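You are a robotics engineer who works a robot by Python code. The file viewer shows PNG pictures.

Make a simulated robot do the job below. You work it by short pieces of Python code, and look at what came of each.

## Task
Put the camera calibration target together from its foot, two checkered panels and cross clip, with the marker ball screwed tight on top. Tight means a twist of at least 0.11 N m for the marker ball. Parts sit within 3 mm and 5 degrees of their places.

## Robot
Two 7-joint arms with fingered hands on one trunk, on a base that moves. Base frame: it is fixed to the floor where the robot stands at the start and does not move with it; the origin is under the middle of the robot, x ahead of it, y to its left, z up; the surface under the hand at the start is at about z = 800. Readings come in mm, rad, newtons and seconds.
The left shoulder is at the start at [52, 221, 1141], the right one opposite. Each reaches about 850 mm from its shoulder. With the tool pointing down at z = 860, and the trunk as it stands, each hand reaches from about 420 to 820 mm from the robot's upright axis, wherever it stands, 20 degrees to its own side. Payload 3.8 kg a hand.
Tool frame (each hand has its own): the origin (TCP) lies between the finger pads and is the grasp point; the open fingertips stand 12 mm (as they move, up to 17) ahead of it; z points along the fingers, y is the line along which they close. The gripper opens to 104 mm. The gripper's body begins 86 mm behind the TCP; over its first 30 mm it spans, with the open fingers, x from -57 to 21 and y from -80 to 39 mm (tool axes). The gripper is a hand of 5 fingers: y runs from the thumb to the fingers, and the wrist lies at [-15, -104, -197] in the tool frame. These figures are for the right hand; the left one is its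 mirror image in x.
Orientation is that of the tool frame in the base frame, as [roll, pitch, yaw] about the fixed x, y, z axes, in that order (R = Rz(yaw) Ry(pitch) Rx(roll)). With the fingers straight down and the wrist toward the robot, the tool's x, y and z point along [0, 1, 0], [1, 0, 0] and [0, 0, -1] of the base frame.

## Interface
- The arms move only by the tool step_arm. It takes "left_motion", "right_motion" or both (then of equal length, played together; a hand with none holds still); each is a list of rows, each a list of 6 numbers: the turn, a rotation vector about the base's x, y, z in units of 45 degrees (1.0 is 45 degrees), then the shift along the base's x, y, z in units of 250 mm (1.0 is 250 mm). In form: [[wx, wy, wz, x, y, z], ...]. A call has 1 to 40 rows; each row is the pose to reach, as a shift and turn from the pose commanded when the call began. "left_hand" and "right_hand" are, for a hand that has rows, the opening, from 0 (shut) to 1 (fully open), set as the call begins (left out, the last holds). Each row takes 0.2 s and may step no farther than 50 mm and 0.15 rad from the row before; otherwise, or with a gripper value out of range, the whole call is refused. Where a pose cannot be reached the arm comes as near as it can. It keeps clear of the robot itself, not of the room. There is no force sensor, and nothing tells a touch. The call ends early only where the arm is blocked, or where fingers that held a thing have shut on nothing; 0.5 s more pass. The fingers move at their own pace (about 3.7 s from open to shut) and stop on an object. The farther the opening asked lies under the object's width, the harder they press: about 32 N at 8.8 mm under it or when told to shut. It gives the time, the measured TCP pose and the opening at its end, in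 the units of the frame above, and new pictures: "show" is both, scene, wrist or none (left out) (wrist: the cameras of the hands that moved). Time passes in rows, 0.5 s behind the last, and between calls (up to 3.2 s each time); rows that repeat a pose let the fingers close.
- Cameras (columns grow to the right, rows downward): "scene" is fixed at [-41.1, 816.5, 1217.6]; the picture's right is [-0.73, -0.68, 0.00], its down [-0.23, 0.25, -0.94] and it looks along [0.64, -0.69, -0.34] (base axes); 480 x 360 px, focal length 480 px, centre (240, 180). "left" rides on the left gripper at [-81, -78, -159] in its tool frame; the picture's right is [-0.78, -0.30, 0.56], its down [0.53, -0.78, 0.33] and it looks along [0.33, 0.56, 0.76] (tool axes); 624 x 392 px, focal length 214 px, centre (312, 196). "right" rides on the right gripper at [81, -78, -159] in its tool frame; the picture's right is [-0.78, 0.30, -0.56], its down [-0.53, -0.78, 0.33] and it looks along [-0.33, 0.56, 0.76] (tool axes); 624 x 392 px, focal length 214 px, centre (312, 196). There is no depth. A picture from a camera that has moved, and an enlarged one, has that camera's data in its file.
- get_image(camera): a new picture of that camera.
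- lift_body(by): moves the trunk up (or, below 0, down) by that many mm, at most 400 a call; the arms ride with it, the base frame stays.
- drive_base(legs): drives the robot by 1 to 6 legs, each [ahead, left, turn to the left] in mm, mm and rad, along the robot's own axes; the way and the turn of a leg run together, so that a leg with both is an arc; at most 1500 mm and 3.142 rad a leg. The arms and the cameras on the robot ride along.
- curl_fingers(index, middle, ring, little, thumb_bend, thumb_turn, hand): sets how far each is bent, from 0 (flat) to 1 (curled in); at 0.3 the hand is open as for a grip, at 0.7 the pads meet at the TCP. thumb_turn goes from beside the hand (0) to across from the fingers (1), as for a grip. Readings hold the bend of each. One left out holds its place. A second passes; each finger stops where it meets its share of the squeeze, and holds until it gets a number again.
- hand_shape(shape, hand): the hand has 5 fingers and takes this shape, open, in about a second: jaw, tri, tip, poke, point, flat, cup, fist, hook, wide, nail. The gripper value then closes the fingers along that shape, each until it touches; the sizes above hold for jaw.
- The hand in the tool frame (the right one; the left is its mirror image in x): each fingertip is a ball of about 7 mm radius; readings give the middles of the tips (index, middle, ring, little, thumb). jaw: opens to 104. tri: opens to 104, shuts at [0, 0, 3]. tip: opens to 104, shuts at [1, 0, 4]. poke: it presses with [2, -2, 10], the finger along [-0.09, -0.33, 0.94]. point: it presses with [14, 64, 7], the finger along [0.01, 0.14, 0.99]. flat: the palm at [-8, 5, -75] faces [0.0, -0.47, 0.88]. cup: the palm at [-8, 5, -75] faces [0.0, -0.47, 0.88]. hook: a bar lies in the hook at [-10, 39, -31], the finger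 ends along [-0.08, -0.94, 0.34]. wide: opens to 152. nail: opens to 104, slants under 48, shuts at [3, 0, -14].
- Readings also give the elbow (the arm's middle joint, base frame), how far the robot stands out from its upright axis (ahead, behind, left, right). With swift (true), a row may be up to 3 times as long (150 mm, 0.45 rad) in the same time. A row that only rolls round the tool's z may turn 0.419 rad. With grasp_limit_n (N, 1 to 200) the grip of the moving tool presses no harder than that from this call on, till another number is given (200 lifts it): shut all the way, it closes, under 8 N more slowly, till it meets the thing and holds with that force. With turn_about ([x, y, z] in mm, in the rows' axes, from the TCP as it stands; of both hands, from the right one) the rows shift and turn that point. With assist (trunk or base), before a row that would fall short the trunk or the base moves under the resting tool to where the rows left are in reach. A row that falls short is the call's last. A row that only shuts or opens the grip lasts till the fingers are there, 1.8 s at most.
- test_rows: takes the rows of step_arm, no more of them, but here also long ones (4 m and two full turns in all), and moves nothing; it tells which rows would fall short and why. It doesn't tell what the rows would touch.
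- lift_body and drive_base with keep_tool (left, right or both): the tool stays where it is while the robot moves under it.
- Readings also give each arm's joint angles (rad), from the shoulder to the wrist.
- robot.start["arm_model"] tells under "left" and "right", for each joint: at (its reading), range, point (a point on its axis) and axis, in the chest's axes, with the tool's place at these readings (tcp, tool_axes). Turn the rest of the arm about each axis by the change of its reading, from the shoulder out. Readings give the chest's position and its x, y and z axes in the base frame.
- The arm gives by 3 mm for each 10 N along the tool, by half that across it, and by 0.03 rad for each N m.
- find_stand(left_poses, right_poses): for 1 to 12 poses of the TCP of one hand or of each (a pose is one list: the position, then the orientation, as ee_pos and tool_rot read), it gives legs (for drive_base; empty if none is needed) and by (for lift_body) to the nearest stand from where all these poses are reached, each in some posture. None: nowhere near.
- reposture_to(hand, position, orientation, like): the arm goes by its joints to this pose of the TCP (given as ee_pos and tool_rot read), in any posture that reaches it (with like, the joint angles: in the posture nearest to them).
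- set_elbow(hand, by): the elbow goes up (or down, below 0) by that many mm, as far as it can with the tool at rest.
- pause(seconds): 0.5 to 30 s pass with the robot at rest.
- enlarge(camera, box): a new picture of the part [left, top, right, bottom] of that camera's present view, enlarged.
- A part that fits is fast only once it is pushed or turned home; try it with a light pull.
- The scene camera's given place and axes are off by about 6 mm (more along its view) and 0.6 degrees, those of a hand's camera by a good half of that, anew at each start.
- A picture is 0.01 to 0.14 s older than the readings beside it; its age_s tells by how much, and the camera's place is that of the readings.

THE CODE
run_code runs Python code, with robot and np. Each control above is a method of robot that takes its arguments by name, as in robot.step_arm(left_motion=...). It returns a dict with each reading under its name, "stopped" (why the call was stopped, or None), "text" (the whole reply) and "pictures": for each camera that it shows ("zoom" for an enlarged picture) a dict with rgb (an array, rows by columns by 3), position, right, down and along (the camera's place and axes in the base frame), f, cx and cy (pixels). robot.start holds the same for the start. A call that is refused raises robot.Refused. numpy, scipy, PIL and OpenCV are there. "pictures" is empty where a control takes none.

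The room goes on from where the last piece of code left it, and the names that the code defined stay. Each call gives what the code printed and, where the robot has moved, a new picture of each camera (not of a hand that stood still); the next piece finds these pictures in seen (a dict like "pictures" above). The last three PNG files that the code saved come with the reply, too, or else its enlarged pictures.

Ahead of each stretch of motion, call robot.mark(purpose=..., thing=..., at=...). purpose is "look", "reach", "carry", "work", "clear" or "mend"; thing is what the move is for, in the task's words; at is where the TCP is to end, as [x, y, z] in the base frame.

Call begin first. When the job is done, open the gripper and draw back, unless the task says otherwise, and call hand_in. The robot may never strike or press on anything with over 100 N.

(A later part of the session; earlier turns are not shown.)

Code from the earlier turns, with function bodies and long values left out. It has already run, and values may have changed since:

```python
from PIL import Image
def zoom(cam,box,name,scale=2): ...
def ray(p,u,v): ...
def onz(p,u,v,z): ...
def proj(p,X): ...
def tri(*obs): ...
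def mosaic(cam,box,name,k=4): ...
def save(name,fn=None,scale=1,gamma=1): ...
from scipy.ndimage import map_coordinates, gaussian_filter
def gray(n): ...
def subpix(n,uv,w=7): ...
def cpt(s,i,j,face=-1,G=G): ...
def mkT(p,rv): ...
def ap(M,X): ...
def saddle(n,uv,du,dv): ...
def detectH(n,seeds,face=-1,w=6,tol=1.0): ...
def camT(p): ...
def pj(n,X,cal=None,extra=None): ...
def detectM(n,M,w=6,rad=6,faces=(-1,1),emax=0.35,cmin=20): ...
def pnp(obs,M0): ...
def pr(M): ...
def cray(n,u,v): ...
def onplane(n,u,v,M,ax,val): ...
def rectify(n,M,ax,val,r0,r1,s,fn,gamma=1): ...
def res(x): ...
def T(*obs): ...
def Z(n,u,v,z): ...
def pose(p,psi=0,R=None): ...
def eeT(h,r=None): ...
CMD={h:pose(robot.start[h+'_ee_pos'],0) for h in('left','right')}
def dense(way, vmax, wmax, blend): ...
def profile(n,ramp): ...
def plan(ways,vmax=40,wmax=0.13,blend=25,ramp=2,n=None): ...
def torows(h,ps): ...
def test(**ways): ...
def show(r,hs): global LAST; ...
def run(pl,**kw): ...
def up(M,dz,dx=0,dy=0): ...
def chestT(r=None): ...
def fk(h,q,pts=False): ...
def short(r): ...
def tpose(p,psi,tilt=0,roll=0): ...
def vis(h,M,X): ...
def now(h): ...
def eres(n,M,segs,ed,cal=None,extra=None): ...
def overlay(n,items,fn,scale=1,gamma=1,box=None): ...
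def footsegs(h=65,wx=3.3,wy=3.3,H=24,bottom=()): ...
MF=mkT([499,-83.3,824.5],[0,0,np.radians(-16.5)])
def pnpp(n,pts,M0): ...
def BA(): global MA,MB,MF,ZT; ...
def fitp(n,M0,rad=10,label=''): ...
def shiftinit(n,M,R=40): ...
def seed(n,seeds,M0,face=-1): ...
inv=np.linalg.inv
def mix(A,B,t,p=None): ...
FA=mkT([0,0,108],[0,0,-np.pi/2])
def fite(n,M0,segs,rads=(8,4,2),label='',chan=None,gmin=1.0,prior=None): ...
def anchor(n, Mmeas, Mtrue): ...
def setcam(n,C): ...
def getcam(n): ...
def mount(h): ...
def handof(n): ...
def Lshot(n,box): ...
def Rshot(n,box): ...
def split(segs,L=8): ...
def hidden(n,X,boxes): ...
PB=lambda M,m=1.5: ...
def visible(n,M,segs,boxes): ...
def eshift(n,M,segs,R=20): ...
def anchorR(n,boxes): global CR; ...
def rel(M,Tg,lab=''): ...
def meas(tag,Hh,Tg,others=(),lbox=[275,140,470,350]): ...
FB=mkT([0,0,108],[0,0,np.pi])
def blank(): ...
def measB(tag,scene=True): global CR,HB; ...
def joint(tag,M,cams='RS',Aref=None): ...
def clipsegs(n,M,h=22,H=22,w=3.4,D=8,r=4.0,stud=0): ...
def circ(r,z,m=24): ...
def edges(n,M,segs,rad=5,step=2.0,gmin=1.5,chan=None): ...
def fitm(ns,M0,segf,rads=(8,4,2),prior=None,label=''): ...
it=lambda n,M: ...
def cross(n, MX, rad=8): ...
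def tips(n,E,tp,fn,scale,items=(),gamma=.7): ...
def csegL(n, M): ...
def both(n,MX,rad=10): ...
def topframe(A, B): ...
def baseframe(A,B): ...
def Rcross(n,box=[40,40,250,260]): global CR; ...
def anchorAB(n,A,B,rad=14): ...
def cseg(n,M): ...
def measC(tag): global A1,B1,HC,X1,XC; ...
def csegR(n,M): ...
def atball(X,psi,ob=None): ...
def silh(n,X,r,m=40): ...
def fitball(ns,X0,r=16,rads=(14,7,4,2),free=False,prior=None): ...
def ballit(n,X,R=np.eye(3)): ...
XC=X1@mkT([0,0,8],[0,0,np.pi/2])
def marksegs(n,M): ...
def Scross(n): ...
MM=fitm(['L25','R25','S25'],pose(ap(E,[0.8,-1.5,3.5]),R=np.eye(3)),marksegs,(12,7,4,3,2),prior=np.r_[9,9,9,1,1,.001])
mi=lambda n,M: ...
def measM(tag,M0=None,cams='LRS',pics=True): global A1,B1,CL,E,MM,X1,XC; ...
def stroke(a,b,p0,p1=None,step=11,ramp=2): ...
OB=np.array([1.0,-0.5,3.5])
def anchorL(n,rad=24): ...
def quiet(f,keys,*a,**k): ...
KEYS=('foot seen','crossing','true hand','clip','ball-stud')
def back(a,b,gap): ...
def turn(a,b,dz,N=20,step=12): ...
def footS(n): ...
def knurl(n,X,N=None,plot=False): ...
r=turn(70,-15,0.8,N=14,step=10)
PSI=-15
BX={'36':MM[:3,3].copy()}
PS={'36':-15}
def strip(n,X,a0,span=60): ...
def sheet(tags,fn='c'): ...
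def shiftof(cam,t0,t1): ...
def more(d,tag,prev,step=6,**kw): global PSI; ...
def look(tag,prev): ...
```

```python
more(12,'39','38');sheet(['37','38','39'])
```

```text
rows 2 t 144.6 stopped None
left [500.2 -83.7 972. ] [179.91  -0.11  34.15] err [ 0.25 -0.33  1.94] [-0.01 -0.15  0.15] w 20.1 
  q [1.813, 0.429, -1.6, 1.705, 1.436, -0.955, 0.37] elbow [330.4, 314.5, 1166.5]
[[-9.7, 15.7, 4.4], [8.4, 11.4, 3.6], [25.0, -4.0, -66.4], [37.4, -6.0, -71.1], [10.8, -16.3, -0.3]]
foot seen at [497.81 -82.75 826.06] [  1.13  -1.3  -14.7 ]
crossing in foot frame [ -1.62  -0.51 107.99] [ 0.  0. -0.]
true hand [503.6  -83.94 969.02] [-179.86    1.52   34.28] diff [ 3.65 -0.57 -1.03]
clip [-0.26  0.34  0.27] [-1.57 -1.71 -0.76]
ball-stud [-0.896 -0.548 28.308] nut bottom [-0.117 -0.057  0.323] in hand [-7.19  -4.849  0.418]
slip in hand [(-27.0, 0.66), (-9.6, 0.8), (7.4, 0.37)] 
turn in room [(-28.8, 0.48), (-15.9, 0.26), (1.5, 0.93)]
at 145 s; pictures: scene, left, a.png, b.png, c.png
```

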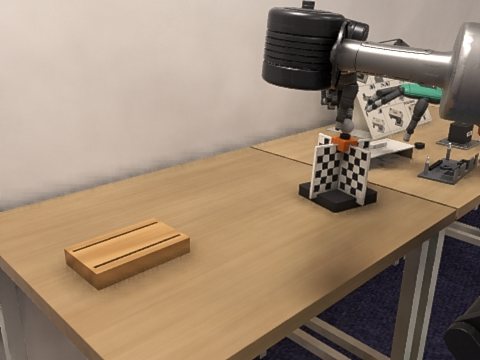

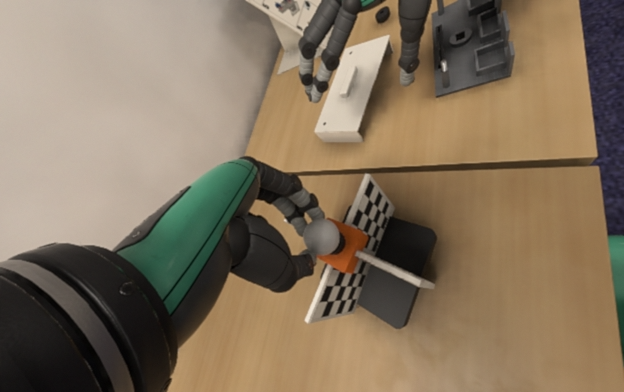

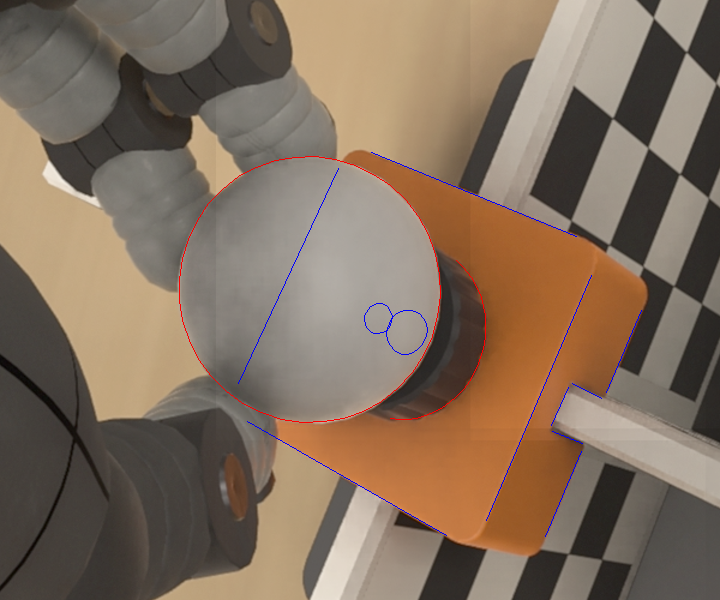

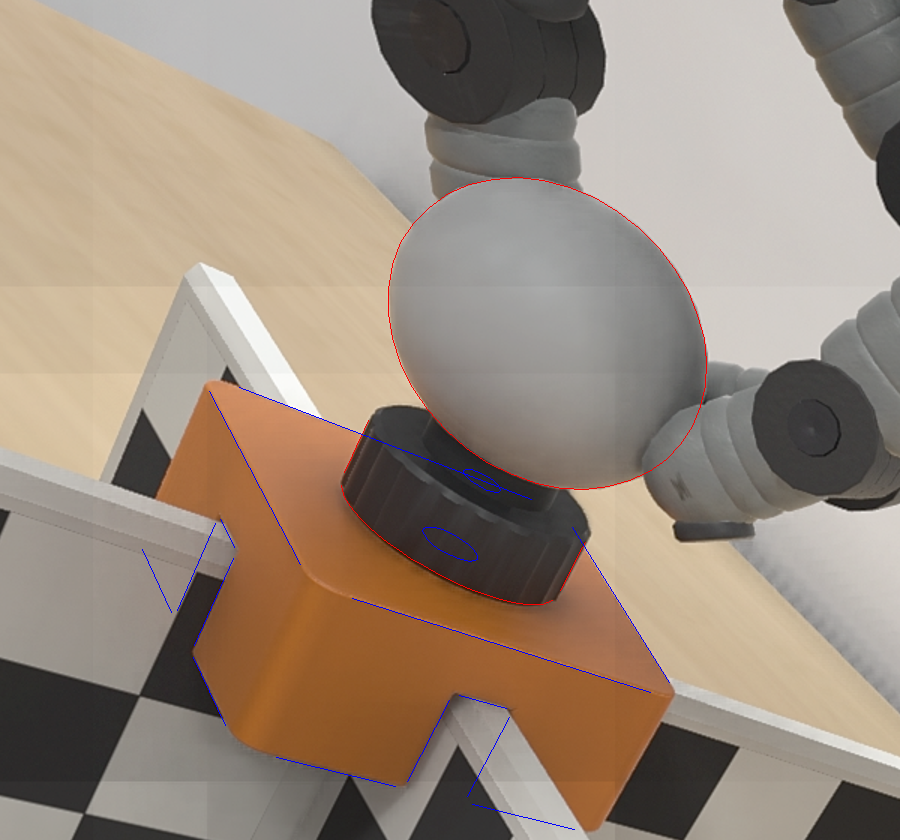

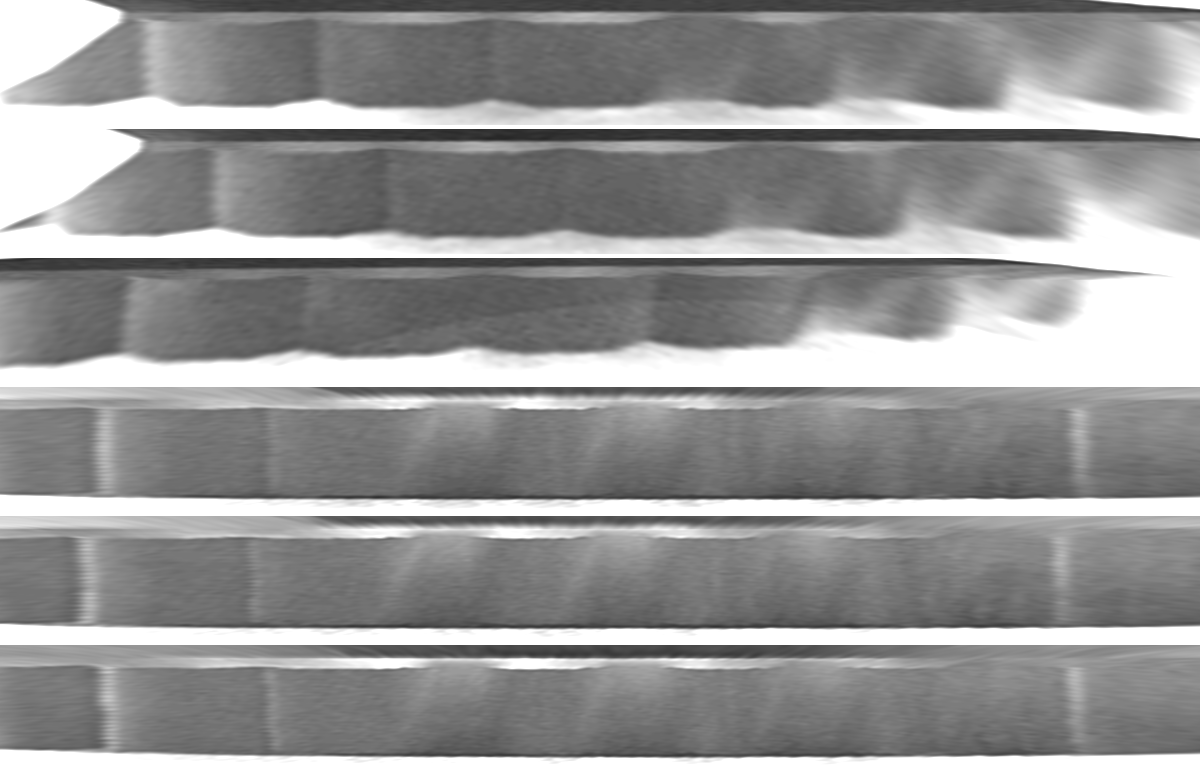

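```python
robot.mark(purpose='clear',thing='marker ball',at=CMD['left'][:3,3].round(1).tolist())
r=run({'left':[CMD['left']]},left_hand=0.5);print(r['left_fingertips'])
CR=getcam('R38');XC=MF@mkT([0,0,116],[0,0,np.pi/2])
KEYS=('foot seen','A top','B top','crossing','true hand','clip','ball-stud')
look('40','38');save('R40','a',.7,.7);sheet(['37','38','40'])
```

```text
rows 1 t 146.4 stopped None
left [499.8 -83.3 970.8] [179.97  -0.11  34.03] err [-0.15  0.07  0.74] [ 0.04 -0.11  0.03] w 51.8 
  q [1.812, 0.431, -1.6, 1.705, 1.436, -0.955, 0.367] elbow [330.4, 314.5, 1166.5]
[[-9.0, 32.0, 3.9], [8.9, 33.4, 4.0], [24.8, -6.9, -55.6], [35.9, -9.0, -63.1], [1.0, -33.9, 2.5]]
foot seen at [497.85 -83.01 824.27] [  0.04   0.03 -14.71]
A top [ 0.55 -1.01 -0.04] [0.51 0.   0.01] bottom [[-64.45, 0.04, -120.03], [0.55, 0.05, -120.03], [65.55, 0.07, -120.03]]
B top [0.24 0.86 0.03] [-0.43 -0.   -0.01] bottom [[-64.76, -0.03, -119.97], [0.24, -0.05, -119.97], [65.24, -0.06, -119.97]]
crossing in foot frame [ -1.01  -0.86 108.  ] [ 0.  0. -0.]
true hand [499.31 -84.8  969.79] [179.93  -0.13  34.25] diff [-0.64 -1.43 -0.26]
clip [-0.15  0.18 -0.15] [-0.3  -0.34 -0.02]
ball-stud [-0.008 -0.042 28.273] nut bottom [-0.017 -0.022  0.273] in hand [-1.84  -2.321  1.435]
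slip in hand [(-22.6, 0.34), (-4.9, 0.91), (12.3, 0.59)] 
turn in room [(-29.3, 0.33), (-16.8, 0.35), (0.9, 0.93)]
at 146 s; pictures: scene, left, b.png, a.png, c.png
```

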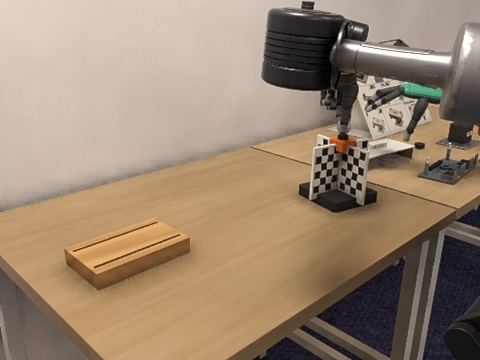

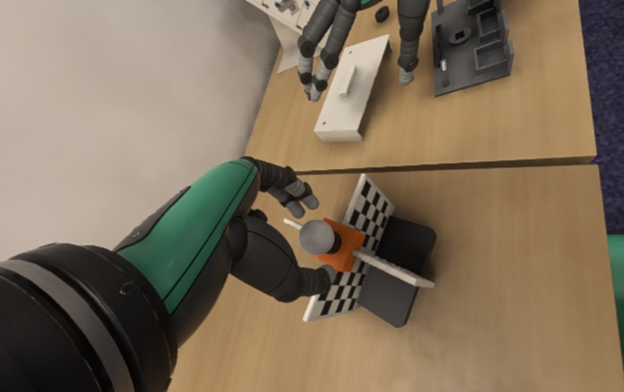

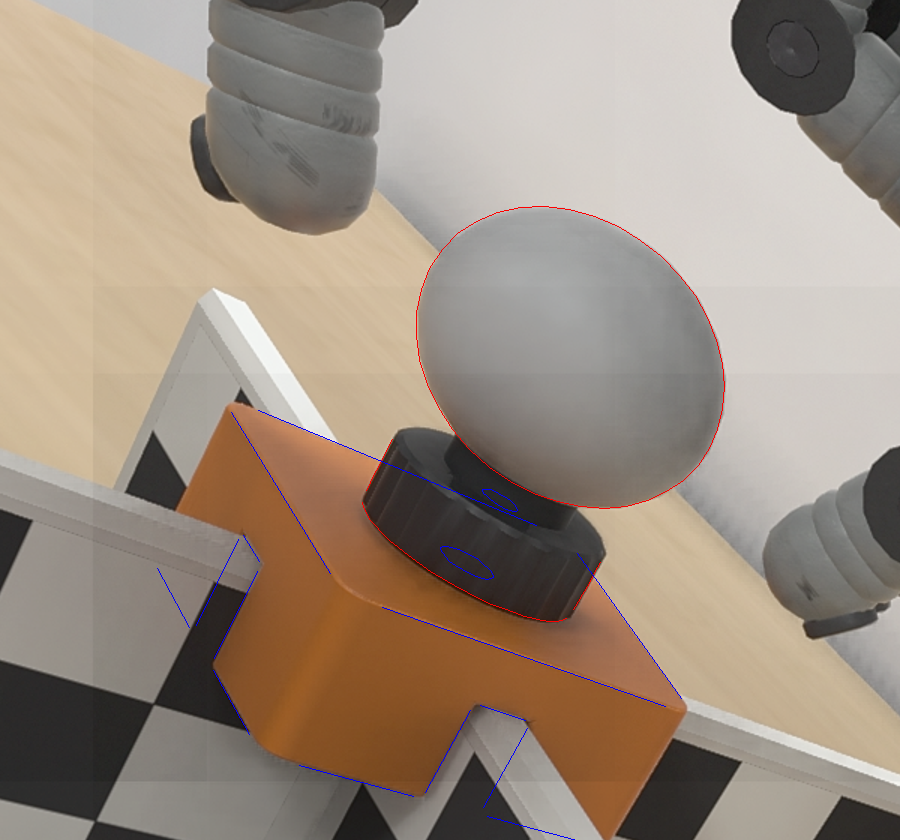

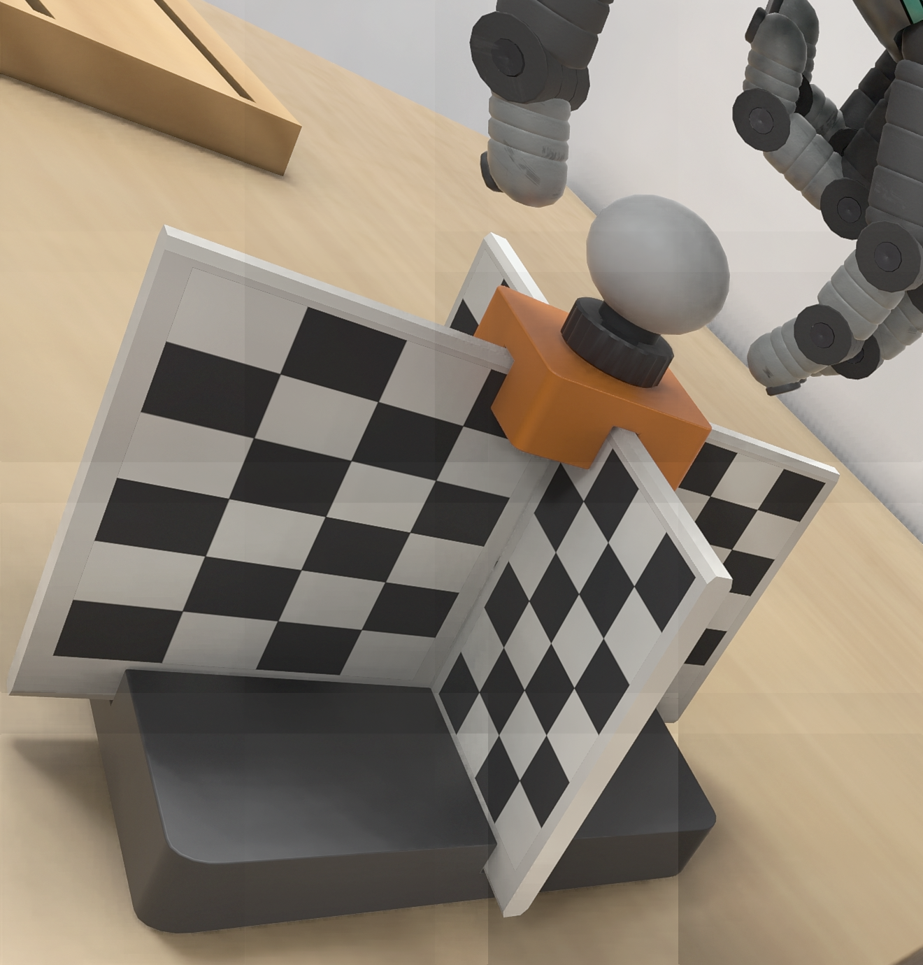

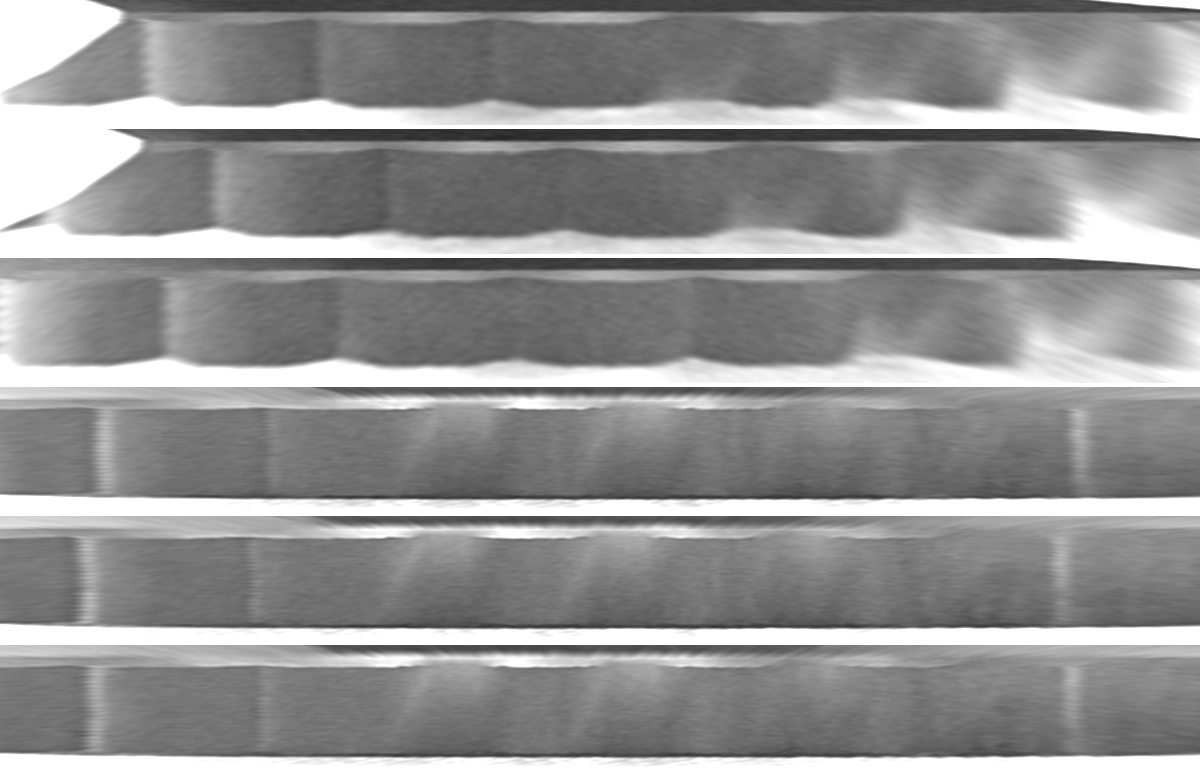

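```python
c=CMD['left'];end=pose([470,90,1060],-45)
pl=plan({'left':[up(c,70),end]},vmax=32,blend=25,ramp=3)
s=short(test(**pl));print(s)
if not s:
    robot.mark(purpose='clear',thing='camera calibration target',at=end[:3,3].round(1).tolist())
    r=run(pl,left_hand=1.0)
```

```text
[]
rows 11 t 149.1 stopped None
left [ 469.7   91.7 1059.2] [-179.91    0.11   44.86] err [-0.3  1.7 -0.8] [-0.02  0.15 -0.14] w 102.8 
  q [1.944, 0.977, -1.461, 2.04, 1.621, -1.162, 0.33] elbow [233.9, 447.9, 1185.6]
at 149 s; pictures: scene, left
```

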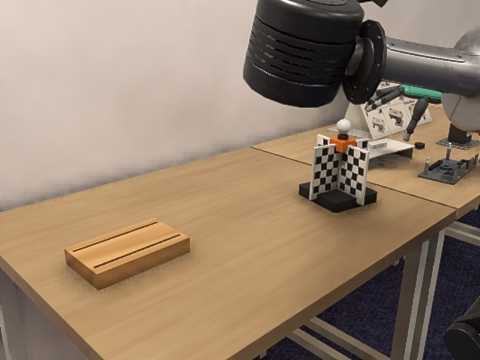

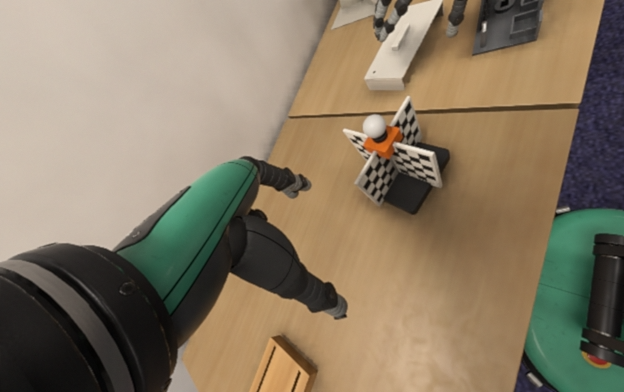

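```python
A1,B1,X1=Rcross('R41',[40,30,260,260]);XC=X1@mkT([0,0,8],[0,0,np.pi/2]);Scross('S41')
def fs(n,M): return visible(n,M,footsegs(65,3.35,3.35,bottom=('-x','-y') if n[0]=='R' else ('-x','+y')),[PB(A1,2),PB(B1,2)])
Ff=fitm(['R41','S41'],MF,fs,(5,3,2))
CL=fitm(['R41','S41'],XC,clipsegs,(6,4,3,2));MM=fitm(['R41','S41'],pose(XC[:3,3]+[0,0,28],R=np.eye(3)),marksegs,(7,4,3,2),prior=np.r_[9,9,9,1,1,.001])
rel(A1,Ff@FA,'A vs foot');rel(B1,Ff@FB,'B vs foot');print('clip vs foot',pr(inv(Ff@mkT([0,0,116],[0,0,np.pi/2]))@CL),'ball vs foot',ap(inv(Ff),MM[:3,3])-[0,0,144])
BX['41']=MM[:3,3].copy();PS['41']=0;print('nut turn since release',shiftof('R','40','41'))
blank();save('S41','b',1.4);save('R41','c',.7,.8)
```

```text
cross R41 [15, 17] [497.77 -83.41 824.04] [  0.13  -0.02 -15.12] 0.388
foot seen at [497.9  -83.27 824.21] [ -0.     0.   -14.92]
A top [ 0.56 -1.02 -0.04] [0.51 0.   0.01] bottom [[-64.44, 0.04, -120.03], [0.56, 0.05, -120.03], [65.56, 0.06, -120.03]]
B top [0.24 0.88 0.03] [-0.44  0.   -0.01] bottom [[-64.76, -0.04, -119.97], [0.24, -0.05, -119.97], [65.24, -0.06, -119.97]]
crossing in foot frame [ -1.02  -0.88 108.  ] [-0.  0.  0.]
 S41 15 [495.99 -82.45 932.68] [   0.63    0.   -104.98] 0.212
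anchored S41 [15, 14] 0.117
 ['R41', 'S41'] [125, 158] [498.22 -82.93 824.24] [  0.28   0.26 -14.68] med 0.244
 ['R41', 'S41'] [89, 86] [496.6  -83.72 940.06] [-0.13 -0.09 75.11] med 0.236
 ['R41', 'S41'] [142, 150] [496.63 -83.72 968.32] [ 0.05 -0.13 -0.  ] med 0.337
A vs foot top [ 0.38 -1.75 -0.05] [ 0.78 -0.27 -0.24] bottom [[-64.03, 0.14, -120.35], [0.97, -0.12, -120.04], [65.97, -0.39, -119.72]]
B vs foot top [0.98 0.71 0.02] [-0.17  0.26 -0.25] bottom [[-64.58, 0.65, -119.67], [0.42, 0.36, -119.97], [65.42, 0.07, -120.27]]
clip vs foot [-0.62  1.9  -0.18] [-0.4   0.18 -0.22] ball vs foot [-2.001 -0.48   0.078]
nut turn since release [(-17.2, 0.28), (0.2, 0.93), (18.5, 0.22)]
at 149 s; pictures: a.png, b.png, c.png
```

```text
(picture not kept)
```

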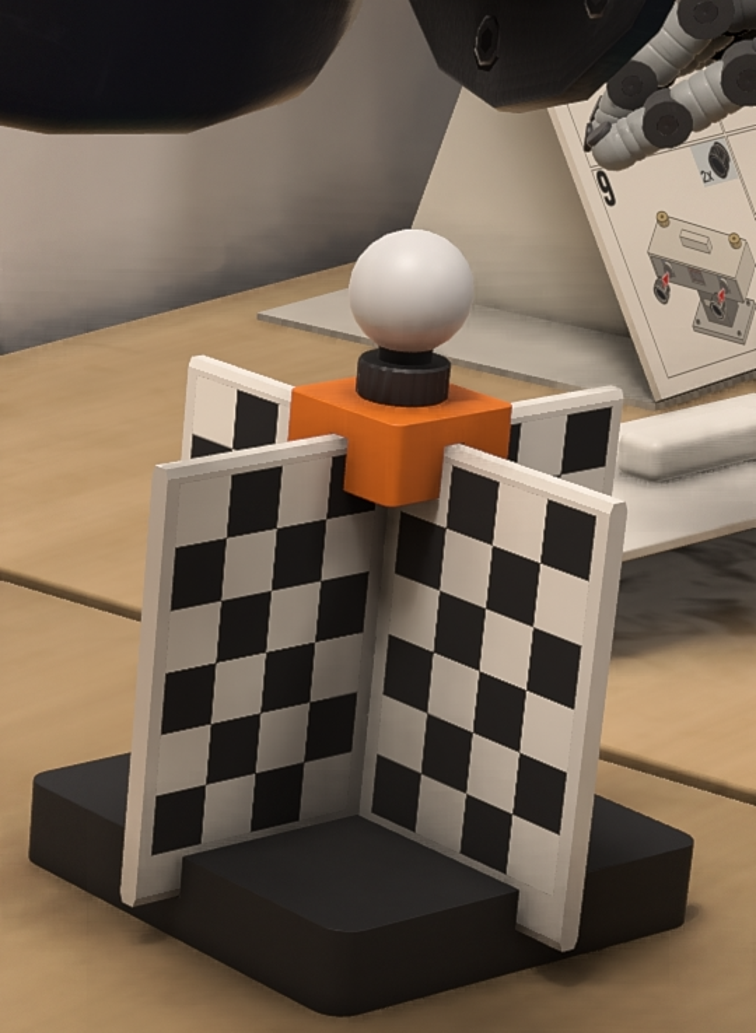

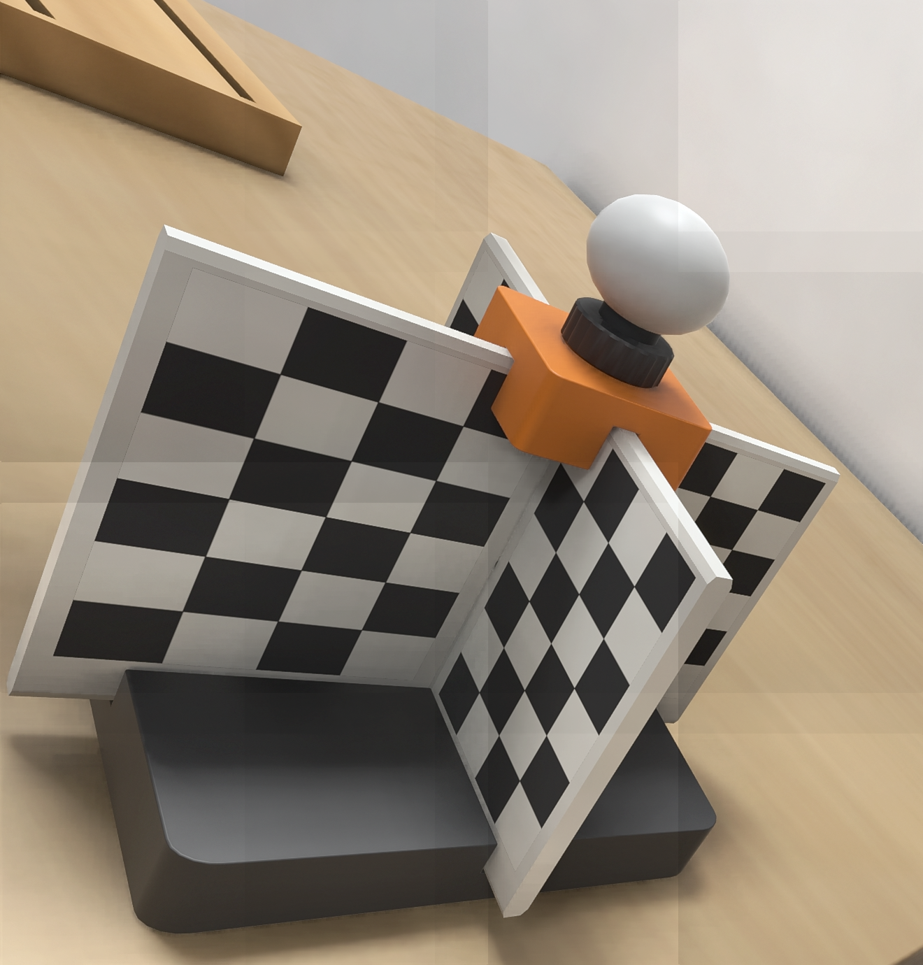

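Request:
hand_in()

```text
Handed in.
```

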